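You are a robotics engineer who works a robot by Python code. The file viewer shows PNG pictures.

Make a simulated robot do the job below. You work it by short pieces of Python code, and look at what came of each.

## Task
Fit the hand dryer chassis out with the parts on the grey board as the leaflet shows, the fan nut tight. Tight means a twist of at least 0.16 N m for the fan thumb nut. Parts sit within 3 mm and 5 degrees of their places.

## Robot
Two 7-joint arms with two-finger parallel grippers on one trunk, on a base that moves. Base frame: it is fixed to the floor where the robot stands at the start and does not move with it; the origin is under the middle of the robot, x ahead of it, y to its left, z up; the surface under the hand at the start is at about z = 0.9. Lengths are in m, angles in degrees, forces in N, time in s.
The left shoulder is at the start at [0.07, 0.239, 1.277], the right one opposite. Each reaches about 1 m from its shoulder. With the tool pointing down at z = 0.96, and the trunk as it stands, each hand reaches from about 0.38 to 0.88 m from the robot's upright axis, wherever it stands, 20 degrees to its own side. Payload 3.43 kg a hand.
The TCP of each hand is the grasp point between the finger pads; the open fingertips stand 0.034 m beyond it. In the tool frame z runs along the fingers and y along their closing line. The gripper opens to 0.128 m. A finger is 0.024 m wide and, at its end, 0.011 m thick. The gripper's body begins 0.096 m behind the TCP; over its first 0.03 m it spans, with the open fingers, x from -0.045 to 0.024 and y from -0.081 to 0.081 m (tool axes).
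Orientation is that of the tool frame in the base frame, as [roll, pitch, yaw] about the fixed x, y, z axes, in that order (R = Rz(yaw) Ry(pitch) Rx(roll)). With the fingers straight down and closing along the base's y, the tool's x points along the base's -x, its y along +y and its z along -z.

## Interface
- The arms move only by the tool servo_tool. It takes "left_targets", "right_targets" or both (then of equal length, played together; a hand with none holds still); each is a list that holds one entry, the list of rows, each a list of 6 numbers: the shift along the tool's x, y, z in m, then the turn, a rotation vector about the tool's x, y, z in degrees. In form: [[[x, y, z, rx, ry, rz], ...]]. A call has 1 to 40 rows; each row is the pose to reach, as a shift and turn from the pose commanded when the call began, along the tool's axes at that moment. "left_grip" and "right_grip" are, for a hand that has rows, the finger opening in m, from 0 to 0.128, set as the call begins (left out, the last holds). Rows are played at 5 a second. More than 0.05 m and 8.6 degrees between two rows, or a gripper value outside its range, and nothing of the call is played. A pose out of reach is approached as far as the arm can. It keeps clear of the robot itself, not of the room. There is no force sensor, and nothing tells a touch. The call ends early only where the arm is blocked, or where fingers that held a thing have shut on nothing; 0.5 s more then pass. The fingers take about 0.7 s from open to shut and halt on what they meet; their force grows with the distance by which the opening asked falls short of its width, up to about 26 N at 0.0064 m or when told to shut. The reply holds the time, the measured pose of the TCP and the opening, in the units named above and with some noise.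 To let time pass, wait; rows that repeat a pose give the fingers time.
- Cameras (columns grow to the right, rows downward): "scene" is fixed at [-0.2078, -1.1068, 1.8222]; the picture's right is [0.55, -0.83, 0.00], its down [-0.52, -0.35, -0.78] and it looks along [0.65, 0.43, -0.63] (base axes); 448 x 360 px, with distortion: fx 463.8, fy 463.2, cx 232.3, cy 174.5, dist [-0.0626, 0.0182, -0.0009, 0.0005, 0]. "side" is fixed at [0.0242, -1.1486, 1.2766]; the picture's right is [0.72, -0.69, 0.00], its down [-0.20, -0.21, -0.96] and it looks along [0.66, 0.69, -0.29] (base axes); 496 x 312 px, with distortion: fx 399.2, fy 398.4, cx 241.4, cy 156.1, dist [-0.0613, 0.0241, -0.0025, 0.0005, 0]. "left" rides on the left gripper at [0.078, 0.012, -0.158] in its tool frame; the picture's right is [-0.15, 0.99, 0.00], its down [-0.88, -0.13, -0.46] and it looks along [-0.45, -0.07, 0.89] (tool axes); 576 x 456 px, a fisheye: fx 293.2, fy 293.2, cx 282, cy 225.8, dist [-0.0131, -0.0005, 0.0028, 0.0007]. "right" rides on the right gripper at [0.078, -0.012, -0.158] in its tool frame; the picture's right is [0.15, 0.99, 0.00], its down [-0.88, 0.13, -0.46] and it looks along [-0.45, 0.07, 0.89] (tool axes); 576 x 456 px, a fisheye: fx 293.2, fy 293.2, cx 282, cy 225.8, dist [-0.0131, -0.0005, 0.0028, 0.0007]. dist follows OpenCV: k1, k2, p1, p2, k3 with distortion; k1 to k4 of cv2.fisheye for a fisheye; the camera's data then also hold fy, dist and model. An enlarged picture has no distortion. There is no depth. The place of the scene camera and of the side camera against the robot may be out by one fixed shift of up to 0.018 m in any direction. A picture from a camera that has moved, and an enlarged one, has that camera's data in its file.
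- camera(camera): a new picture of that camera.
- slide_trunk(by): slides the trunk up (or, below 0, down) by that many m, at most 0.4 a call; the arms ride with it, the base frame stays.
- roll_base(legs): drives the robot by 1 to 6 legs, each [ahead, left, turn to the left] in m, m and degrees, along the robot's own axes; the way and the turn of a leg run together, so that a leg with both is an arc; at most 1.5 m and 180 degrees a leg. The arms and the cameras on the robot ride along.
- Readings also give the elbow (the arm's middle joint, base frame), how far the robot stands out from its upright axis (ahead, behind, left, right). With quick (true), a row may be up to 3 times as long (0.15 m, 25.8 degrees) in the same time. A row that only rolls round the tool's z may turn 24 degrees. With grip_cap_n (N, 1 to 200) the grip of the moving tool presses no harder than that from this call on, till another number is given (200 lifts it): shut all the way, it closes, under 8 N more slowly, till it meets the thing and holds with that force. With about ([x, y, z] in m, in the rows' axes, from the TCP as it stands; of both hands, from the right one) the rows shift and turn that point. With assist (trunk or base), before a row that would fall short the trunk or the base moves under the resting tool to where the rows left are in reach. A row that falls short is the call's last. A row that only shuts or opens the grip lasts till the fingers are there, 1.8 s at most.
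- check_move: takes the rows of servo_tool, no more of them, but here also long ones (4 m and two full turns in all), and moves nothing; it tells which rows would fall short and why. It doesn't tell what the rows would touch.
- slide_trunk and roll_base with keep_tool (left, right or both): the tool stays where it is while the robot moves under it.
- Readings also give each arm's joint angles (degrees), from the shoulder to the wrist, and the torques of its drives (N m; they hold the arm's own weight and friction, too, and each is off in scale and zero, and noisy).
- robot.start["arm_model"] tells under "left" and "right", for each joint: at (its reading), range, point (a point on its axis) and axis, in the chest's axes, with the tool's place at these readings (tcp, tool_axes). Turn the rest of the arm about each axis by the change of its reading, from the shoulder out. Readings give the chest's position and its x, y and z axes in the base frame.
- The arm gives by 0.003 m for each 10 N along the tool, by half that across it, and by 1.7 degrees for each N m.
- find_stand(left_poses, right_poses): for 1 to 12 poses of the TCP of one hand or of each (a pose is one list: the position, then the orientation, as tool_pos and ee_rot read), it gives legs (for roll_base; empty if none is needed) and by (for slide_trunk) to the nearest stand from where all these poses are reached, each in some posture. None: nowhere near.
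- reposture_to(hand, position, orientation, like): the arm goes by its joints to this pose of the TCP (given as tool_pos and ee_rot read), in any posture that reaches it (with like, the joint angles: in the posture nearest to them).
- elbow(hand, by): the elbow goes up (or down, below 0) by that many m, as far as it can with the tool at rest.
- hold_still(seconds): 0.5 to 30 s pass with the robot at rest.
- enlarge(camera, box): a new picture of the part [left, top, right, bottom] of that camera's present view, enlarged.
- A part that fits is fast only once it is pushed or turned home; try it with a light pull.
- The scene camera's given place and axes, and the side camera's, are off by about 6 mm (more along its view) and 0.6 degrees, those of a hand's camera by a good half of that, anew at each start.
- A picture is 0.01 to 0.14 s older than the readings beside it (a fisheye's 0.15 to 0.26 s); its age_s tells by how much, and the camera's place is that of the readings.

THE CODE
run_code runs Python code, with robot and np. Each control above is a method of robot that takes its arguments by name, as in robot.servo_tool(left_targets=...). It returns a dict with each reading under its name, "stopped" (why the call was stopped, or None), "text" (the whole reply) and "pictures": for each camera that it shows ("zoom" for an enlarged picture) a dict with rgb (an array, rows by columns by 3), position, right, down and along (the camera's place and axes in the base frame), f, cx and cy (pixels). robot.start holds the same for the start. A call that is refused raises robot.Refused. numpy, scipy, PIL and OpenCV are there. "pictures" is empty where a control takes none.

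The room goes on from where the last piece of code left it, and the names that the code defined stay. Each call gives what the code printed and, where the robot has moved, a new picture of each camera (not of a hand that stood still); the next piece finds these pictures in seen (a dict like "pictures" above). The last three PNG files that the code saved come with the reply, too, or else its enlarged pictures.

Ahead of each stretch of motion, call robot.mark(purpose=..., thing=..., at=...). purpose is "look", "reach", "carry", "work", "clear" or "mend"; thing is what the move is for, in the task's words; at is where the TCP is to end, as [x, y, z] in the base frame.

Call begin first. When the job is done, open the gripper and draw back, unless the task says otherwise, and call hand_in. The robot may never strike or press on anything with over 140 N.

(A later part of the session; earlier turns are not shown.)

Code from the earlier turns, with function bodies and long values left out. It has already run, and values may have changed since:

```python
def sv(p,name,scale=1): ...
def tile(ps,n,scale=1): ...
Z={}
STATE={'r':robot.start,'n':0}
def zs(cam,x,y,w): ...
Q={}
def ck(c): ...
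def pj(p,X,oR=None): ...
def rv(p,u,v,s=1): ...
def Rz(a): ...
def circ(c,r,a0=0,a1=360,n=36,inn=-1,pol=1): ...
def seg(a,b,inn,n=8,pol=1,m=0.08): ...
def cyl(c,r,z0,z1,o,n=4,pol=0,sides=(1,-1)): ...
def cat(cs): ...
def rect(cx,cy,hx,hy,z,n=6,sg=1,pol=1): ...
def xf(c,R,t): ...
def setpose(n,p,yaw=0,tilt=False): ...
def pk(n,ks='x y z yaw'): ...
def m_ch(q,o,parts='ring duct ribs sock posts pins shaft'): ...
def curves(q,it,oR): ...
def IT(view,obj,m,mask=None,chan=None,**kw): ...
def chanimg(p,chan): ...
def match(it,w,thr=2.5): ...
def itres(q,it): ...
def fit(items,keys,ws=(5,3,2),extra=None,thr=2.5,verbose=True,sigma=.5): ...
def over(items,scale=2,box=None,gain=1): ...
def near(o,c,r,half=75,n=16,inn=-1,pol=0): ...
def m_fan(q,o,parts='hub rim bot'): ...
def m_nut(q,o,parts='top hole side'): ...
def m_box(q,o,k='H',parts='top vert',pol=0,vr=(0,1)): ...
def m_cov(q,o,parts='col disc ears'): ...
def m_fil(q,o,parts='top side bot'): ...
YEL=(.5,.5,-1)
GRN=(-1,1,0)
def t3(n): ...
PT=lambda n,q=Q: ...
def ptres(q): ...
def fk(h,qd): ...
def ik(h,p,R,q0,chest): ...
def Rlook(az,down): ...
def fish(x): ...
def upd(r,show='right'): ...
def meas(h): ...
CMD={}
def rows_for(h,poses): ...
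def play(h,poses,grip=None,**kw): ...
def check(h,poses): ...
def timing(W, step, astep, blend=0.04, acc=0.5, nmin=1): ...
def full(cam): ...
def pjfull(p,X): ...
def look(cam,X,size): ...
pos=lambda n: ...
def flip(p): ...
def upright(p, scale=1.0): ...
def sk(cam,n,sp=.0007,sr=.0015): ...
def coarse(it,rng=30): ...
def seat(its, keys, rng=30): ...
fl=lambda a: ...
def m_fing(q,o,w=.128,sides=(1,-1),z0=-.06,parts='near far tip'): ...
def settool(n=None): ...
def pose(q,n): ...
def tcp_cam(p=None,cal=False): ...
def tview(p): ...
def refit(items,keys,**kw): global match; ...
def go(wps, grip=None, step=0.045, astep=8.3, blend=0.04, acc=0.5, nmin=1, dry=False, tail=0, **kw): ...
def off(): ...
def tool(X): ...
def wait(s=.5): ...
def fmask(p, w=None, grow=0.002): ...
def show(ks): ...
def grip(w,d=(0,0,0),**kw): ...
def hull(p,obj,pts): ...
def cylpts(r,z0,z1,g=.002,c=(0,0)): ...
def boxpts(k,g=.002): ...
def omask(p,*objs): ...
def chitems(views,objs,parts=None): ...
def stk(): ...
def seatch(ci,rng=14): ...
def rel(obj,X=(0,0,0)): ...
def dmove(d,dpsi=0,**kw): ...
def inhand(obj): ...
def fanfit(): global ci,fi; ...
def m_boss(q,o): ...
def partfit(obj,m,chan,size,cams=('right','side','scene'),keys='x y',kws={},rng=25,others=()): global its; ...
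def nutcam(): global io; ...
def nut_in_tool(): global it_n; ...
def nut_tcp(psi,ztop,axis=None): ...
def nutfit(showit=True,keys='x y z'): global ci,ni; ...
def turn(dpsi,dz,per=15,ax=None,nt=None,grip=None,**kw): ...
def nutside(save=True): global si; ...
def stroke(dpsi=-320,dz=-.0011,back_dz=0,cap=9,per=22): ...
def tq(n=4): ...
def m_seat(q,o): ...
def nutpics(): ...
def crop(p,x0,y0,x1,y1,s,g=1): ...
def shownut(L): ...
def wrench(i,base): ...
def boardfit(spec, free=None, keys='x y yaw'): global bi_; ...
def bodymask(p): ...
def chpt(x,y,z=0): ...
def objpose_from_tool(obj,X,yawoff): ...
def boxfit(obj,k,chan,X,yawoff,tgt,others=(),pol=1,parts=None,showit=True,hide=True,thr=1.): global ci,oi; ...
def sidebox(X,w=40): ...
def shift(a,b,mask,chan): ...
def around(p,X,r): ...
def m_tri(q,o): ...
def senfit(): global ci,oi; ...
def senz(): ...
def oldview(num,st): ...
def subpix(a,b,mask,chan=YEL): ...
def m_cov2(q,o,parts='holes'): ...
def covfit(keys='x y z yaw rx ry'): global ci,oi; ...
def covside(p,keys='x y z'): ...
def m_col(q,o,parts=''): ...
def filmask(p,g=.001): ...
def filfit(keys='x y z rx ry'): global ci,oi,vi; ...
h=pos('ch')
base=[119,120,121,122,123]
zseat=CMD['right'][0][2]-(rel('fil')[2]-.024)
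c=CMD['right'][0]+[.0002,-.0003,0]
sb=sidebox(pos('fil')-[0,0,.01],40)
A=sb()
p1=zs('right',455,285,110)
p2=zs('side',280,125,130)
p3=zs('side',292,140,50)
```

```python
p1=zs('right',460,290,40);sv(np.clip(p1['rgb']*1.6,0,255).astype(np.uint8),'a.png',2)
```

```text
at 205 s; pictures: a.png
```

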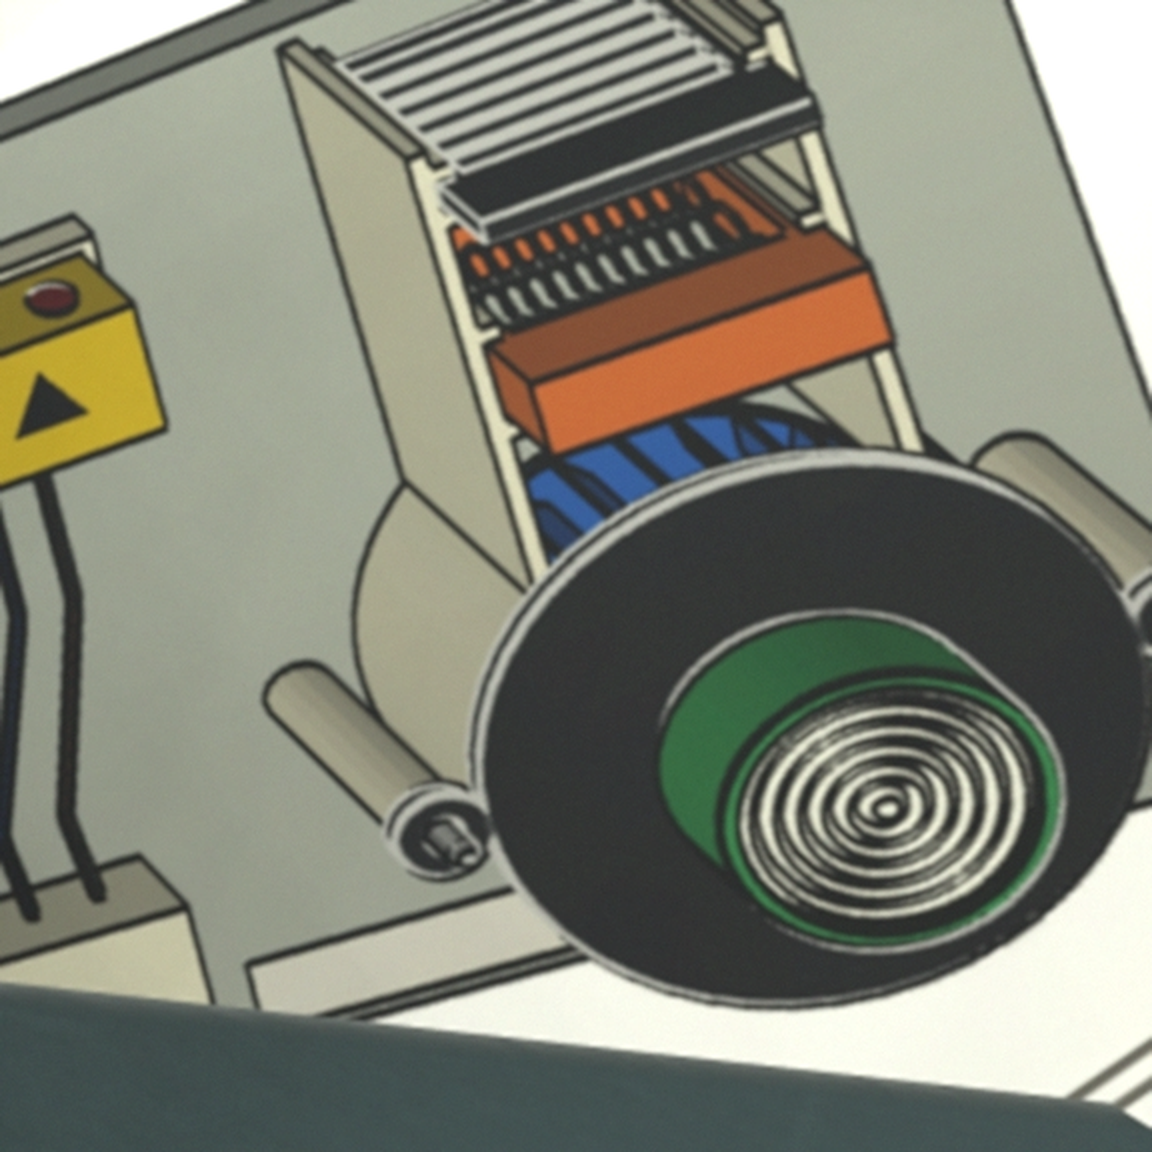

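```python
FT=inhand('fil');c=CMD['right'][0].copy();zseat=1.0052
robot.mark(purpose='work',thing='filter',at=fl([h[0],h[1],zseat+.0014]))
go([[c[0],c[1],zseat+.0014]],step=.004);wait()
print(wrench(STATE['n'],base),wrench(STATE['n']-1,base))
filfit();B=sb();sv(tile([A['rgb'],B['rgb']],2),'a.png',2)
```

```text
[126] t=205.9 right [0.7066, -0.1921, 1.006] [179.9, -0.1, 94.3] w 0.0557 q [83.6, 6.8, -85.0, 68.6, -97.5, 91.2, -32.9] tau [38.5, 0.07, 9.19, 3.78, -0.53, 0.3, 0.38]
 rows 5 cmd [ 0.7076 -0.1925  1.0066] -85.9573144417547 cam-cmd mm [-1.1607 -0.325  -1.5841] read-cmd [-1.0096  0.4343 -0.6   ] rot [0.2563 0.1444 0.0739]
[127] t=206.4 right [0.7066, -0.1921, 1.006] [179.9, -0.2, 94.2] w 0.0557 q [83.6, 6.9, -85.0, 68.7, -97.5, 91.1, -32.8] tau [38.33, 0.49, 9.5, 3.61, -0.37, 0.49, 0.27]
 cam-cmd mm [-1.1287 -0.2831 -1.5007] read-cmd [-1.0096  0.4343 -0.6   ] rot [0.2722 0.1296 0.0675]
[ 0.537  -3.3337  4.4693] [ 1.3442 -2.8905  3.6379]
22:0.30 22:0.51 11:0.31 64:0.52 40:0.21 44:0.51 75:0.34 44:0.57 33:0.76
cov [ 0.2193 -0.1059 20.    ] fil top [ 0.2082 -0.1111 30.1064] bot [ 0.2129 -0.08   10.1064] tilt 0.08995781493527144 -0.007135963291131114 
off [-1.8904  2.5229 -1.5052] in hand [-0.8025 -0.2086 17.2932]
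at 206 s; pictures: scene, side, b.png, c.png, a.png
```

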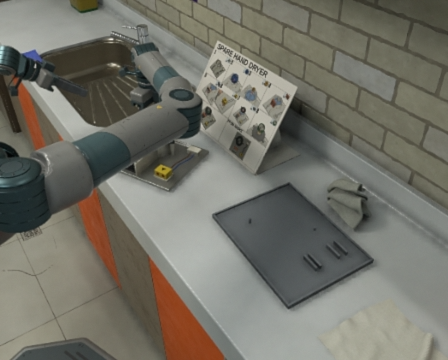

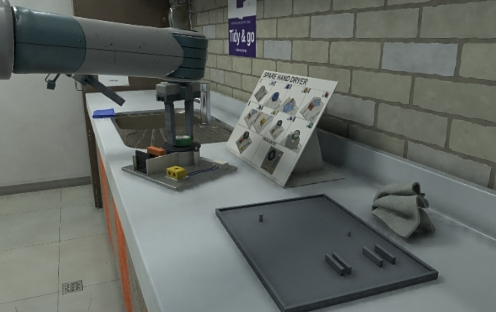

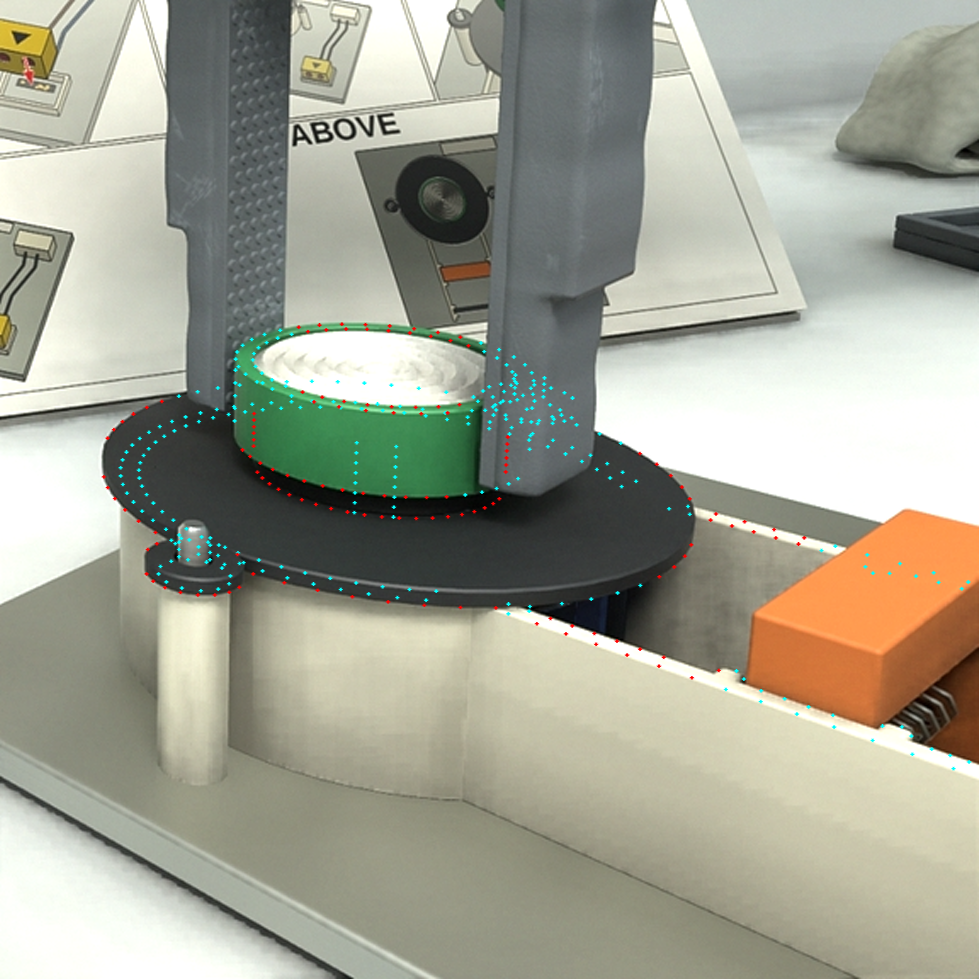

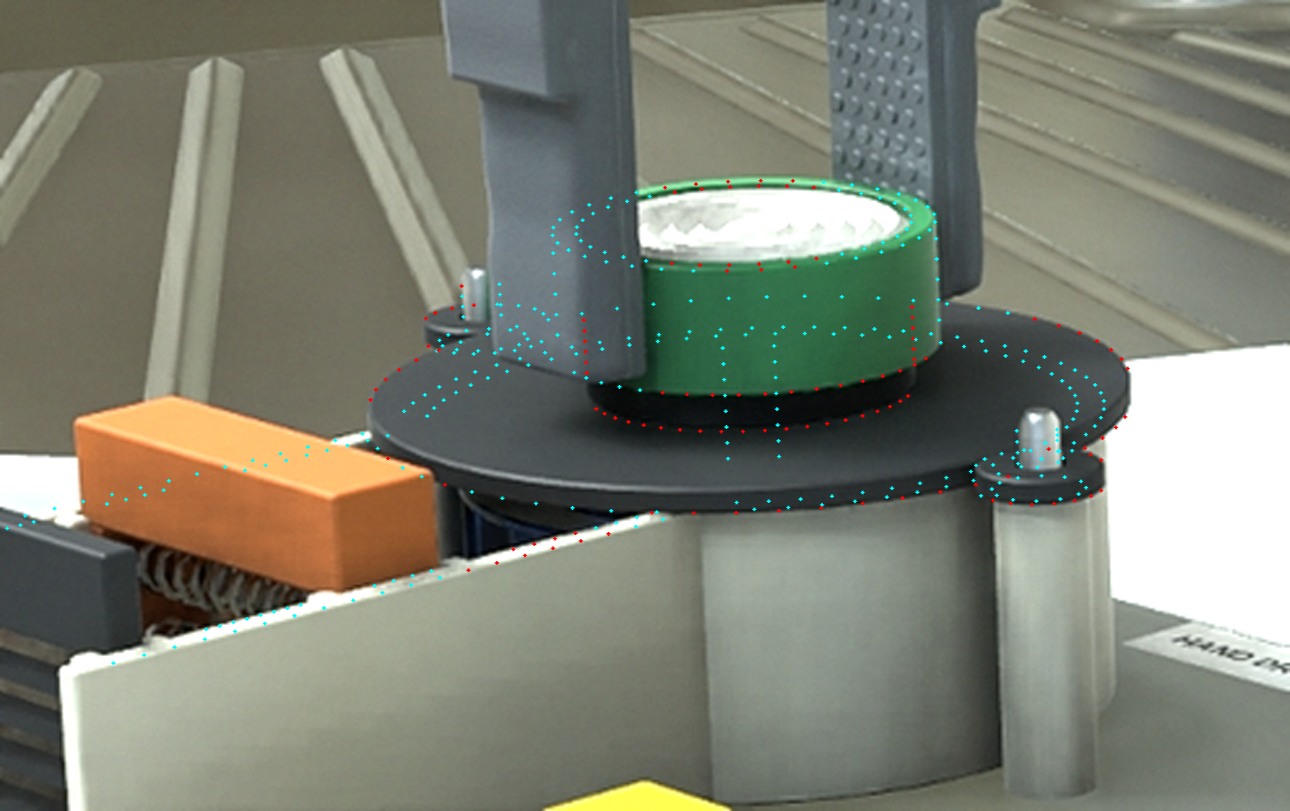

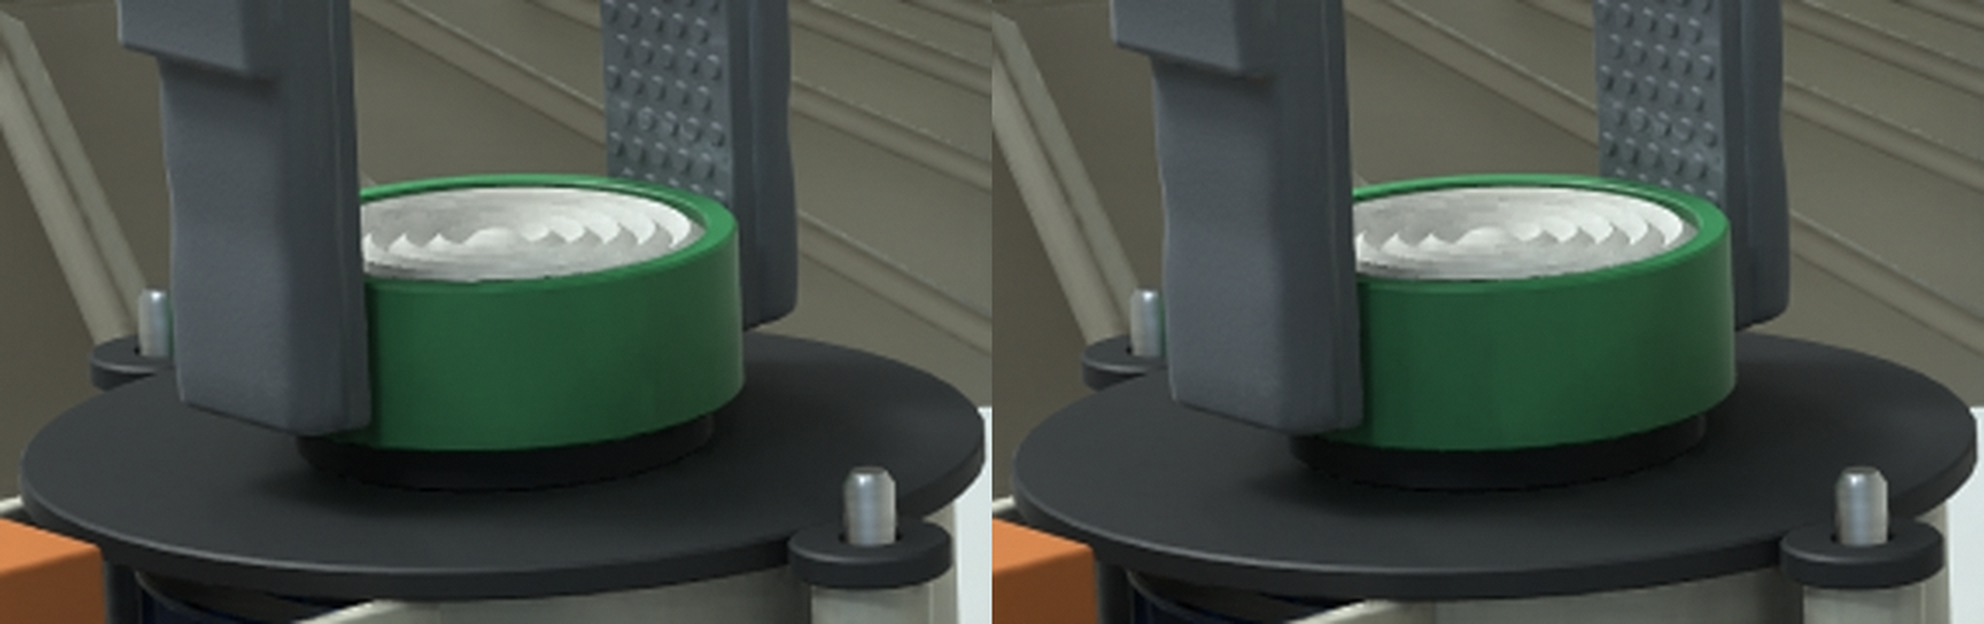

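```python
c=CMD['right'][0].copy();end=[.66,-.26,1.14]
robot.mark(purpose='clear',thing='filter',at=fl(end))
grip(.08,d=[0,0,zseat-c[2]])
go([[c[0],c[1],1.06],end],acc=.25,blend=.025)
h=pos('ch')
Z['rA']=look('right',h+[-.045,-.025,-.01],.30);Z['lA']=look('left',h+[-.04,0,.0],.24);Z['sdA']=look('side',h+[-.04,-.03,-.005],.32)
sv(Z['rA']['rgb'],'a.png',2);sv(flip(Z['lA']['rgb']),'b.png',2);sv(Z['sdA']['rgb'],'c.png',3)
```

```text
[128] t=207.3 right [0.7069, -0.194, 1.0056] [-179.9, -0.1, 94.2] w 0.08 q [83.6, 6.9, -85.0, 68.4, -97.5, 91.2, -33.1] tau [34.97, -2.18, 8.76, 4.95, 0.13, -0.09, 0.31]
 rows 1 cmd [ 0.7076 -0.1925  1.0052] -85.9573144417547 cam-cmd mm [ 0.139  -1.3917 -0.1239] read-cmd [-0.7096 -1.4657  0.4   ] rot [0.1435 0.1088 0.2247]
[129] t=209.3 right [0.6613, -0.2601, 1.1414] [-180.0, -0.1, 94.2] w 0.08 q [94.2, 17.9, -81.3, 85.1, -86.9, 99.9, -26.4] tau [33.94, -2.37, 9.11, 3.13, 0.19, -0.09, 0.23]
 rows 7 cmd [ 0.66 -0.26  1.14] -85.9573144417547 cam-cmd mm [ 1.7592 -0.614   0.4687] read-cmd [ 1.3 -0.1  1.4] rot [0.3062 0.08   0.0985]
at 209 s; pictures: scene, right, side, a.png, b.png, c.png
```

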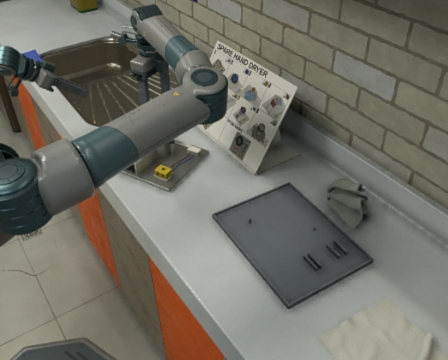

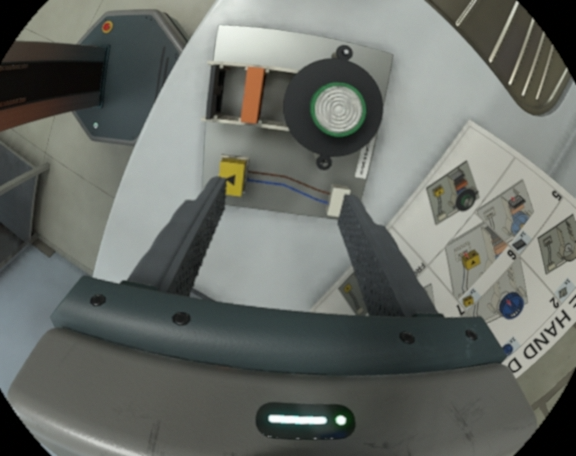

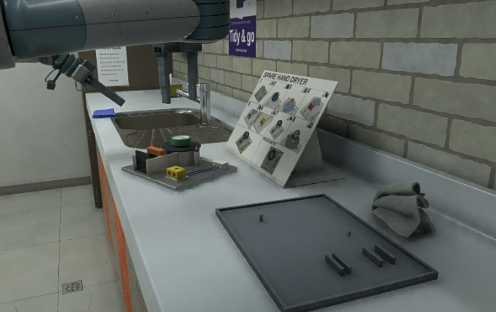

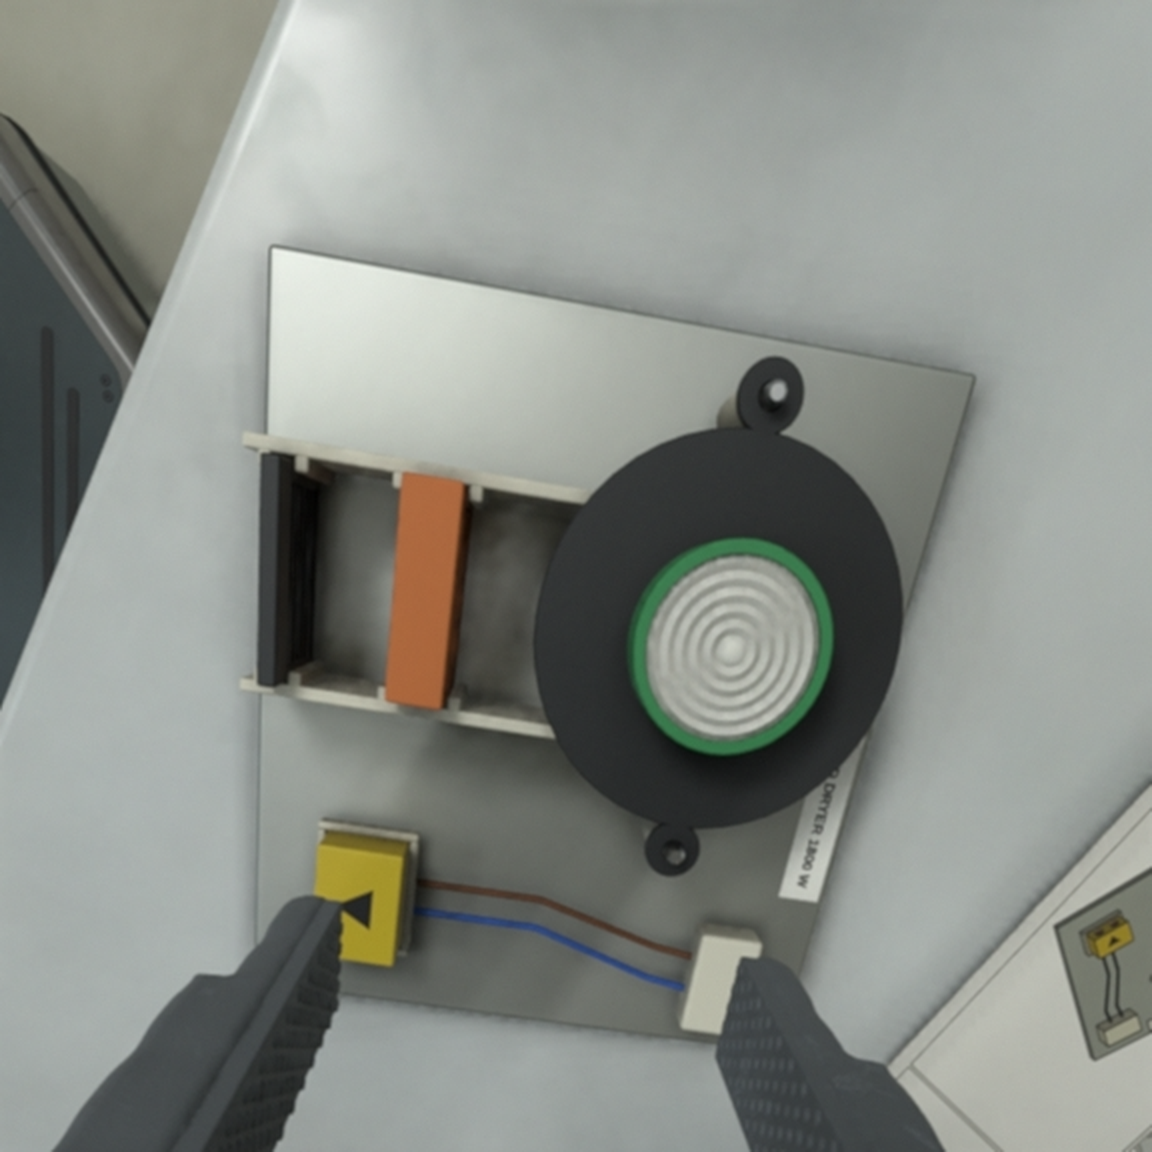

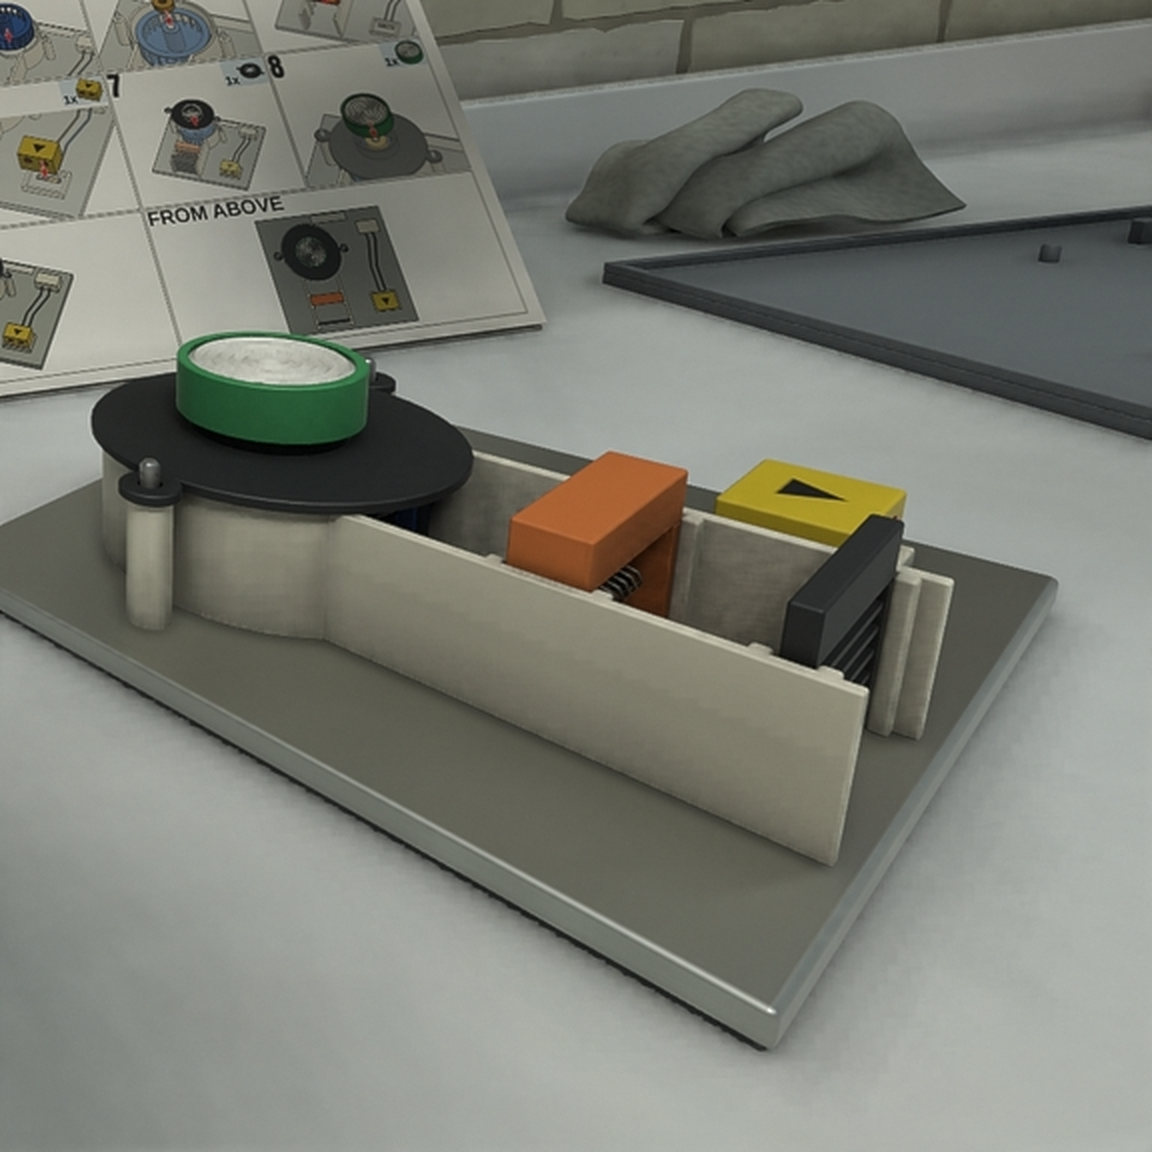

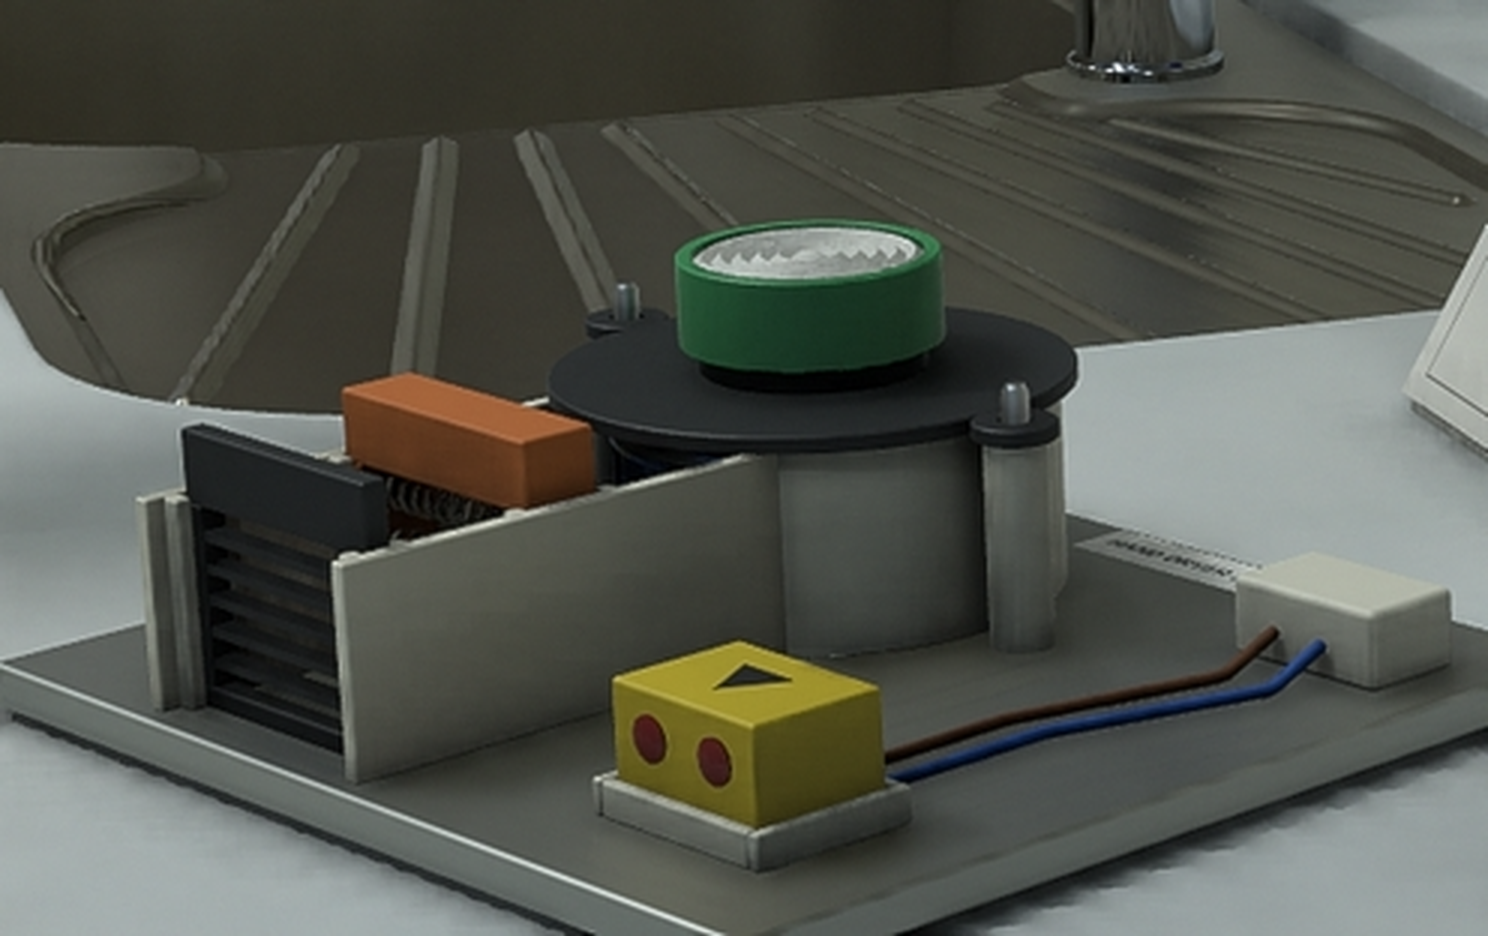

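```python
ks=stk();ci=chitems(['rA','lA','sdA'],['cov','hea','gri','sen'])
for i in ci:i['mask']+=filmask(i['p'],.004)
vi=[IT(k,'cov',m_cov,parts='disc ears',mask=filmask(Z[k],.004)) for k in('rA','lA','sdA')]
seatch(ci+vi);fit(ci+vi,ks,ws=(3,1.5),verbose=False)
oi=[IT(k,'fil',m_fil,chan=GRN) for k in('rA','lA','sdA')]
fit(ci+vi+oi,ks+pk('fil','x y z rx ry')+pk('cov','x y z yaw rx ry'),ws=(3,2,1.5),thr=1.5,verbose=False)
for o in('cov','fil','hea','gri','sen'): print(o,rel(o)*1000,Q[o+'.yaw']-Q['ch.yaw'],Q.get(o+'.rx'),Q.get(o+'.ry'))
s0=robot.start['pictures']
sv(tile([s0['scene']['rgb'],seen['scene']['rgb'],s0['side']['rgb'],seen['side']['rgb']],2),'a.png',2)
```

```text
cov [-0.238  -0.0902 20.301 ] -0.07502420952693445 0.10380073328065943 -0.14288447221096146
fil [-0.066  -0.1167 30.2528] 0.21786318823609818 0.1737674596640143 -0.31188408071010465
hea [-92.2961   0.      13.8   ] 0.0 0.0 0.0
gri [-138.3571    0.       13.8   ] 0.0 0.0 0.0
sen [-110.4242 -110.557    -8.8373] -180.31223050467506 -0.162497892177512 -0.14159007149132402
at 209 s; pictures: a.png
```

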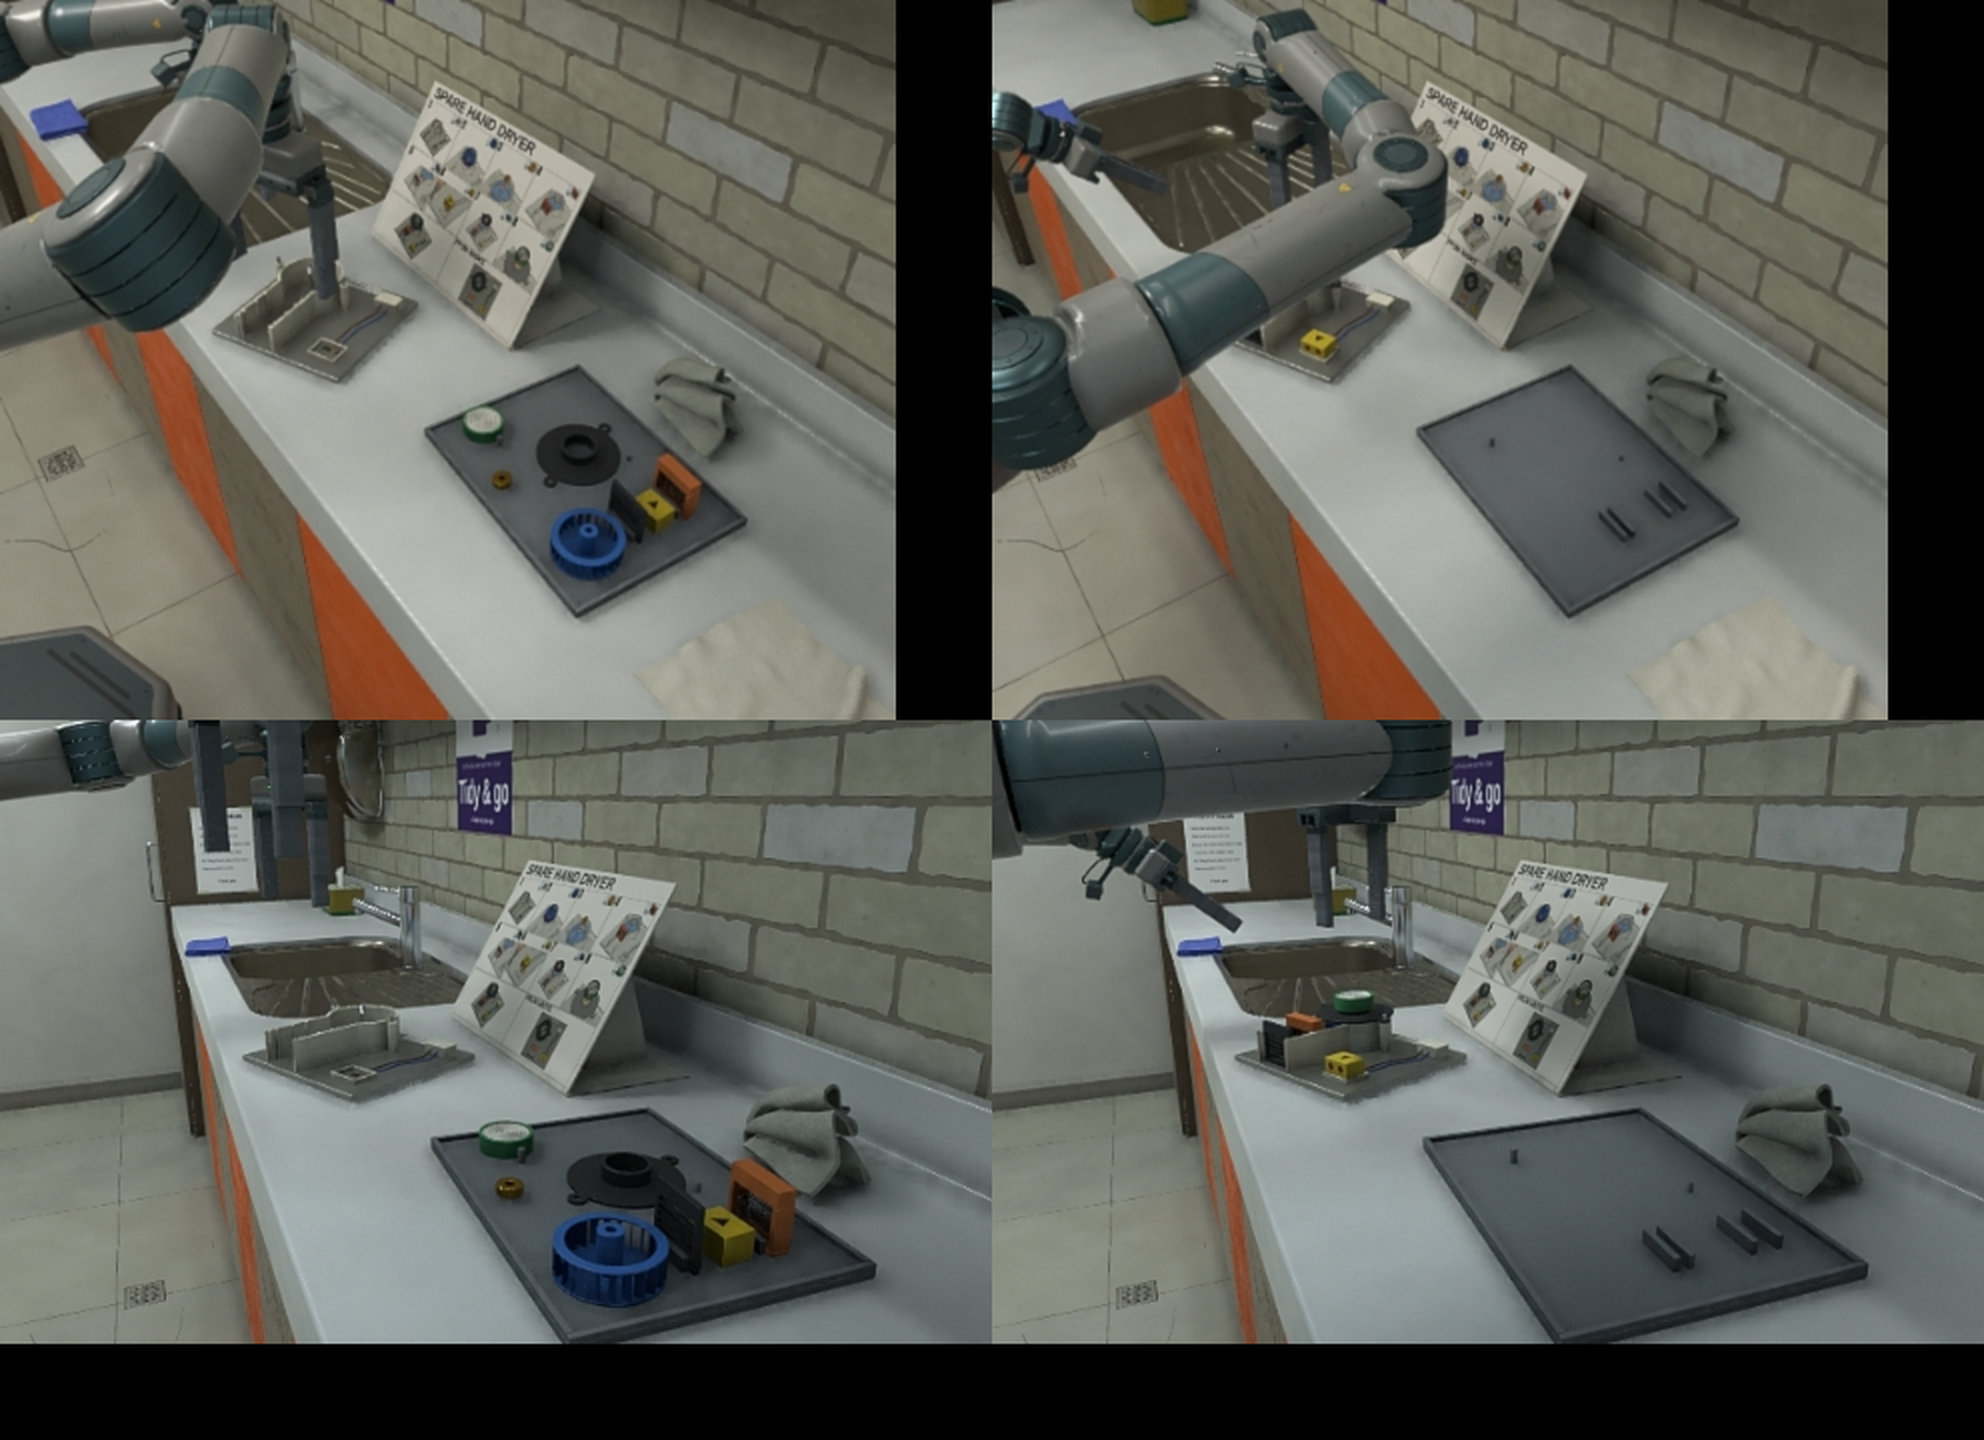

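```python
def ov(v): return [IT(v,o,m_box,k=k,parts='top') for o,k in(('hea','H'),('gri','G'),('sen','S'))]
sv(over(ov('rA'),2,gain=1.2),'a.png');sv(flip(over(ov('lA'),2,gain=1.3)),'b.png');sv(over(ov('sdA'),3,gain=1.4),'c.png')
```

```text
at 209 s; pictures: a.png, b.png, c.png
```

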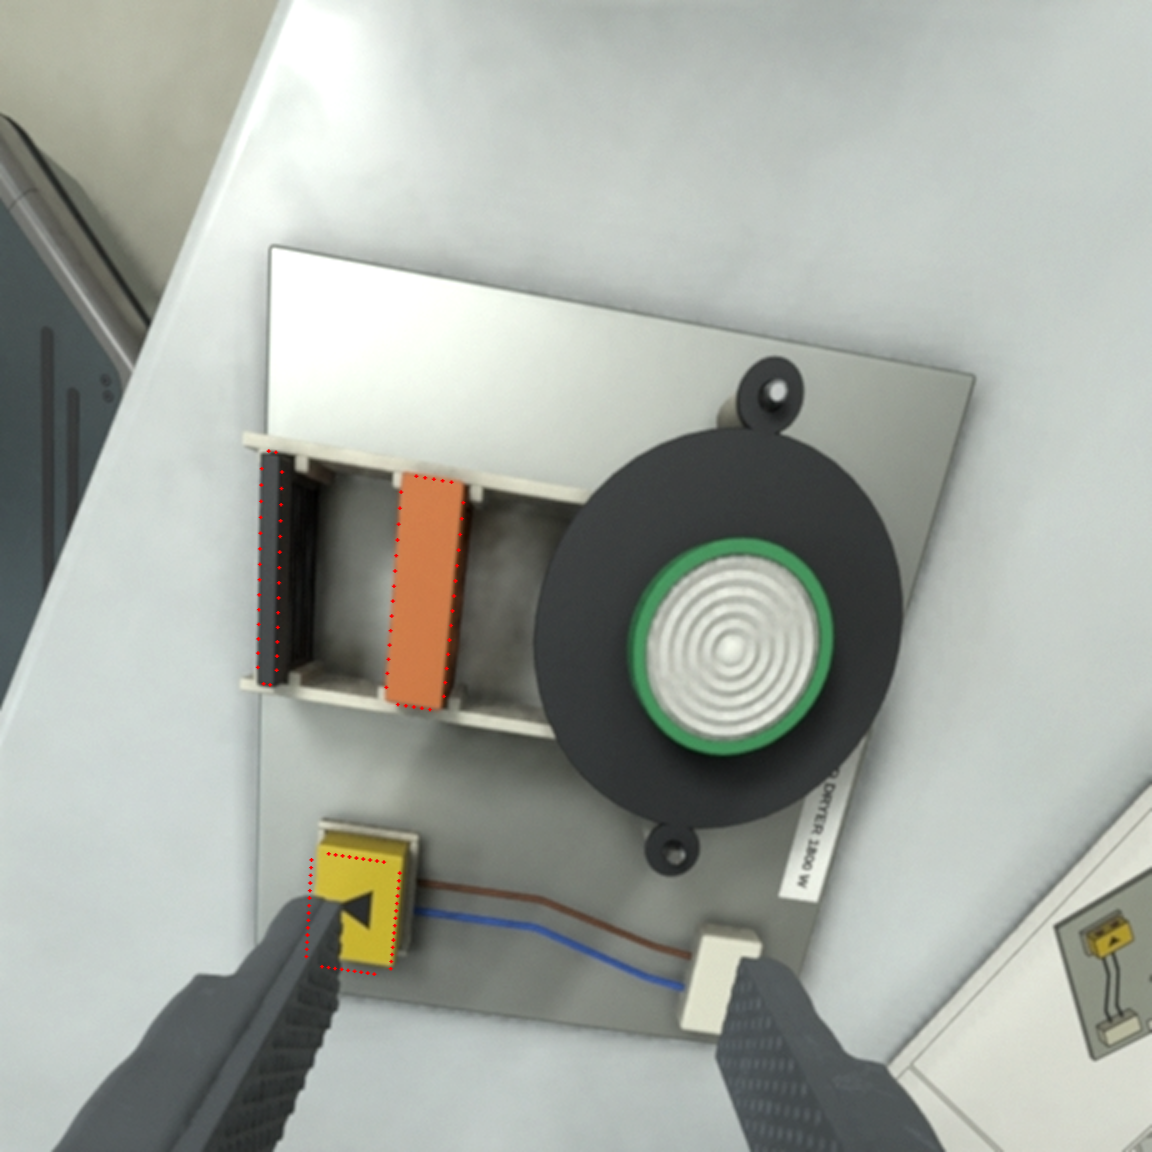

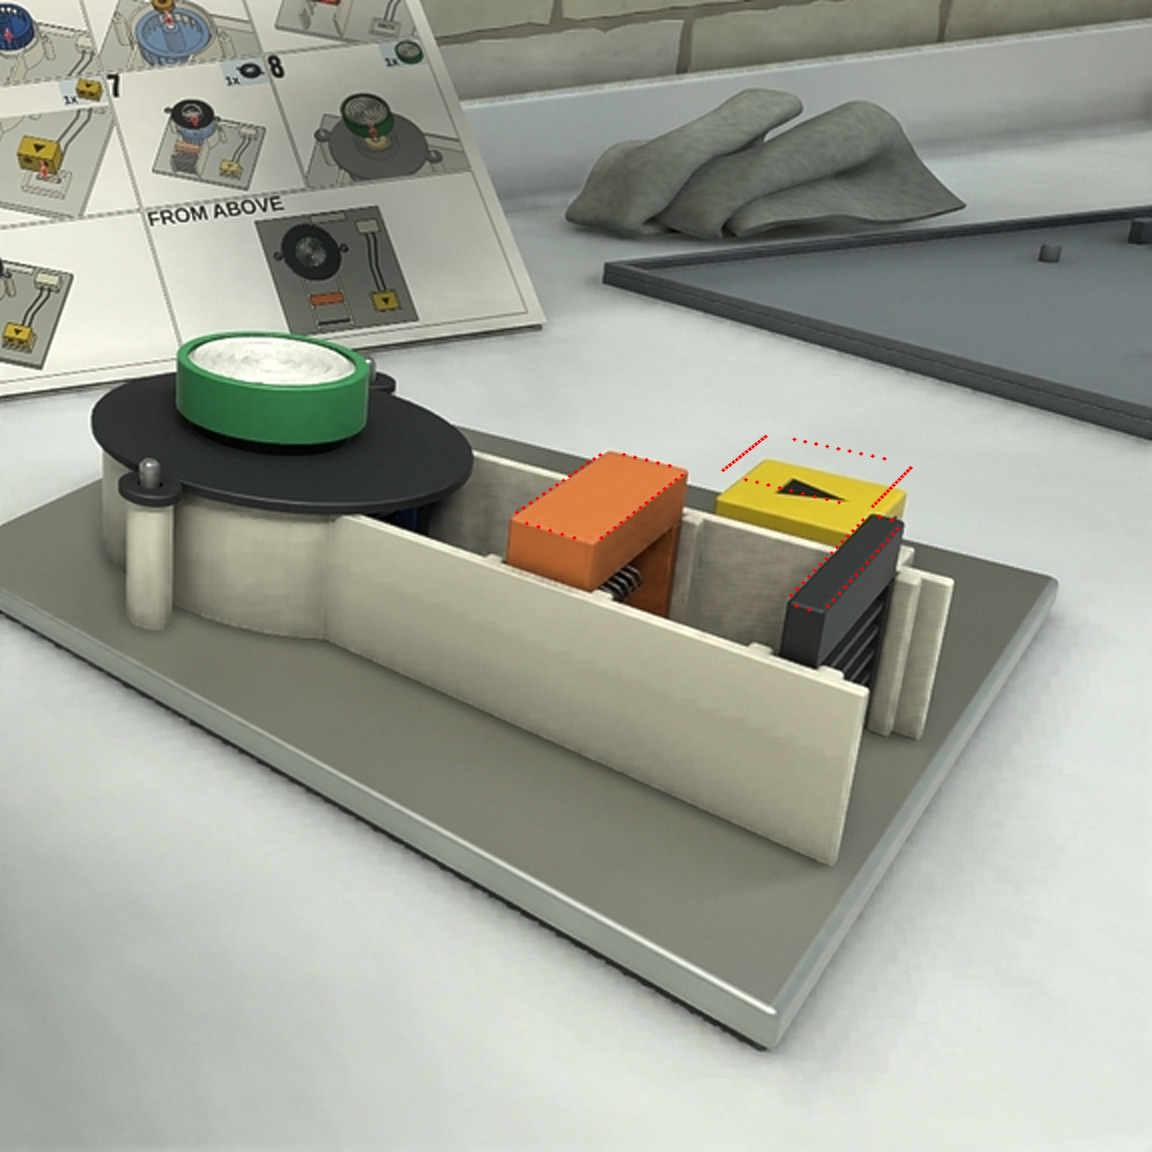

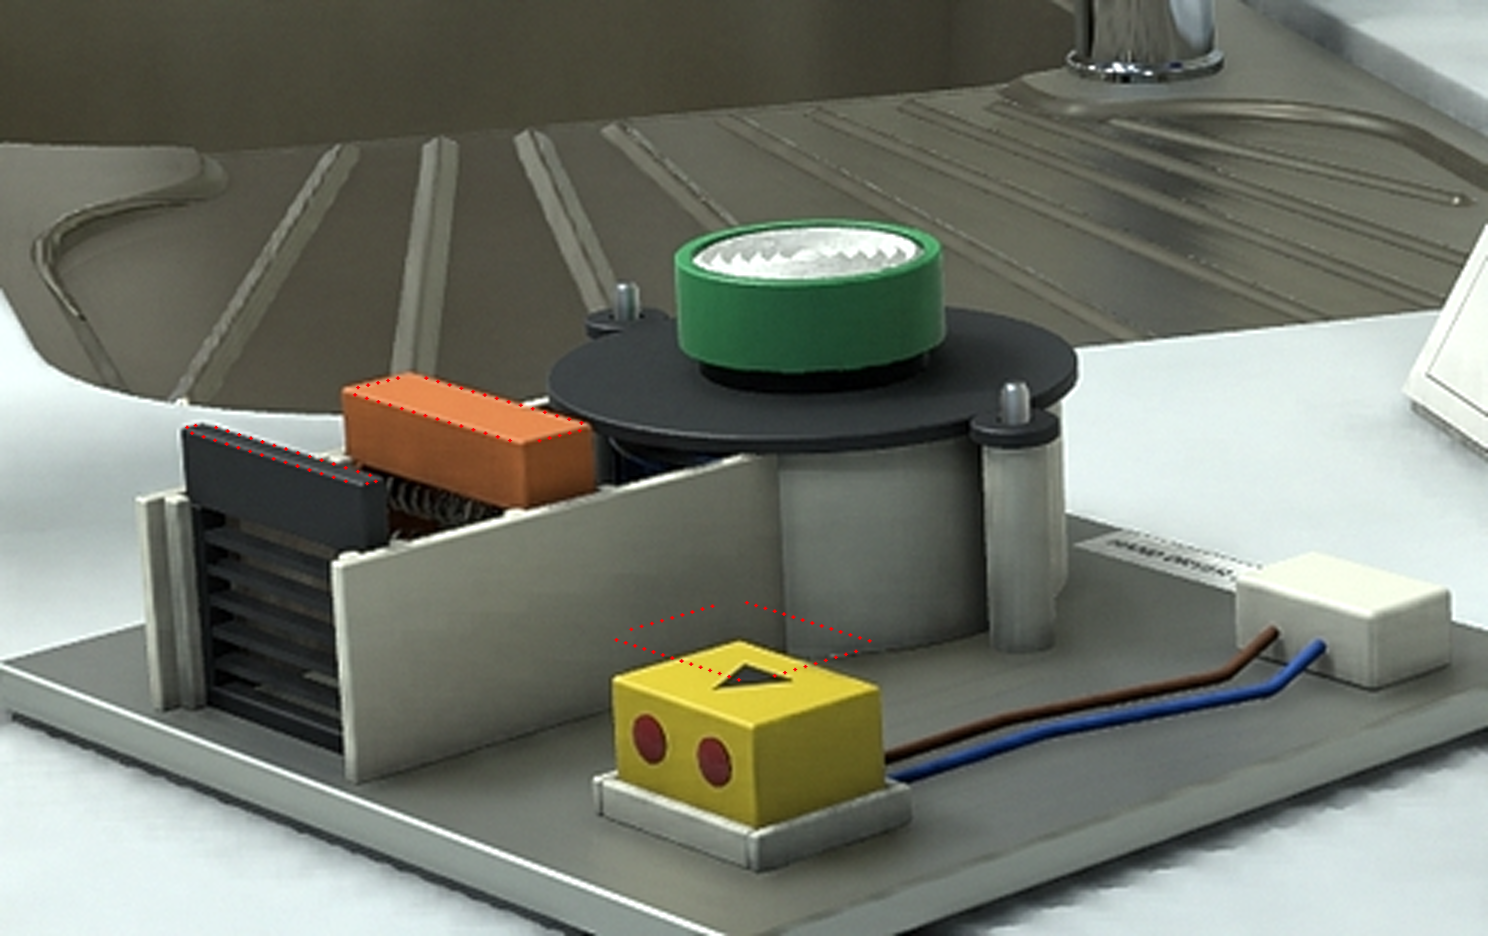

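```python
Q['sen.z']-=.0085
si=[IT(v,'sen',m_box,k='S',chan=YEL,parts='top',mask=fmask(Z[v])) for v in('rA','lA','sdA')]
fit(si,pk('sen','x y z yaw rx ry'),ws=(4,2.5,1.5),thr=1.)
print('top',rel('sen')*1000,'bottom',rel('sen',[0,0,-Q['Sh']])*1000,'heater bottom',rel('hea',[0,0,-Q['Hh']])*1000,'dyaw',Q['sen.yaw']-Q['ch.yaw'])
print({k:round(v,4) for k,v in Q.items() if '.' not in k and '@' not in k and '_' not in k})
sv(over(si[2],3,gain=1.4),'c.png')
```

```text
33:0.17 40:0.28 45:0.29
sen.x=0.6029(0.0001)  sen.y=-0.3081(0.0001)  sen.z=0.9400(0.0000)  sen.yaw=-176.7902(0.2494)  sen.rx=-0.0638(0.1372)  sen.ry=0.1174(0.2117)
top [-110.4507 -109.9413  -17.7383] bottom [-110.5066 -109.9668  -44.0931] heater bottom [-92.2961   0.     -45.343 ] dyaw -180.83284081525292
{'scene0': -0.0014, 'scene1': 0.0003, 'scene2': 0.0068, 'scene3': -0.0007, 'scene4': -0.001, 'scene5': 0.0007, 'side0': 0.0061, 'side1': 0.0044, 'side2': 0.0094, 'side3': 0.0025, 'side4': 0.0015, 'side5': 0.0026, 'left0': 0.0054, 'left1': 0.001, 'left2': 0.0052, 'left3': -0.0006, 'left4': -0.0006, 'left5': 0.0011, 'right0': -0.0007, 'right1': -0.0009, 'right2': 0.0037, 'right3': -0.0018, 'right4': -0.0035, 'right5': 0.0045, 'ri': 0.0499, 'ro': 0.0541, 'wi': 0.0322, 'wo': 0.036, 'xe': -0.148, 'xg': -0.1384, 'gg': 0.0036, 'xh': -0.0923, 'gh': 0.0097, 'rt': 0.0037, 'rp': 0.0282, 'py': 0.0661, 'pr': 0.007, 'pz': 0.0006, 'pinr': 0.003, 'pinz': 0.012, 'shr': 0.0039, 'shz': 0.015, 'sx': -0.1101, 'sy': -0.1103, 'shx': 0.0193, 'shy': 0.0254, 'st': 0.0027, 'sz': -0.0381, 'plz': -0.046, 'px0': -0.152, 'px1': 0.074, 'py0': -0.158, 'py1': 0.088, 'hubr': 0.0109, 'holr': 0.0045, 'fro': 0.0451, 'fri': 0.036, 'frz': -0.0102, 'fh': 0.0392, 'nr': 0.0128, 'nhr': 0.0044, 'nh': 0.0091, 'Hx': 0.009, 'Hy': 0.0312, 'Hh': 0.0591, 'Gx':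 0.0029, 'Gy': 0.0312, 'Gh': 0.0593, 'Sx': 0.016, 'Sy': 0.0219, 'Sh': 0.0264, 'cro': 0.0249, 'cri': 0.021, 'cR': 0.0579, 'cz': -0.0159, 'cey': 0.066, 'cer': 0.0094, 'ceh': 0.0037, 'cez': -0.016, 'ct': 0.0034, 'Fo': 0.029, 'Fi': 0.0254, 'Fh': 0.0192, 'fx': 0.0118, 'fy': 0.0012, 'bz': -0.0377, 'br': 0.0222, 'ta': 0.0086, 'tb': -0.0055, 'tw': 0.0081, 'ty': 0.0001, 'tz': 0.0003}
at 209 s; pictures: c.png
```

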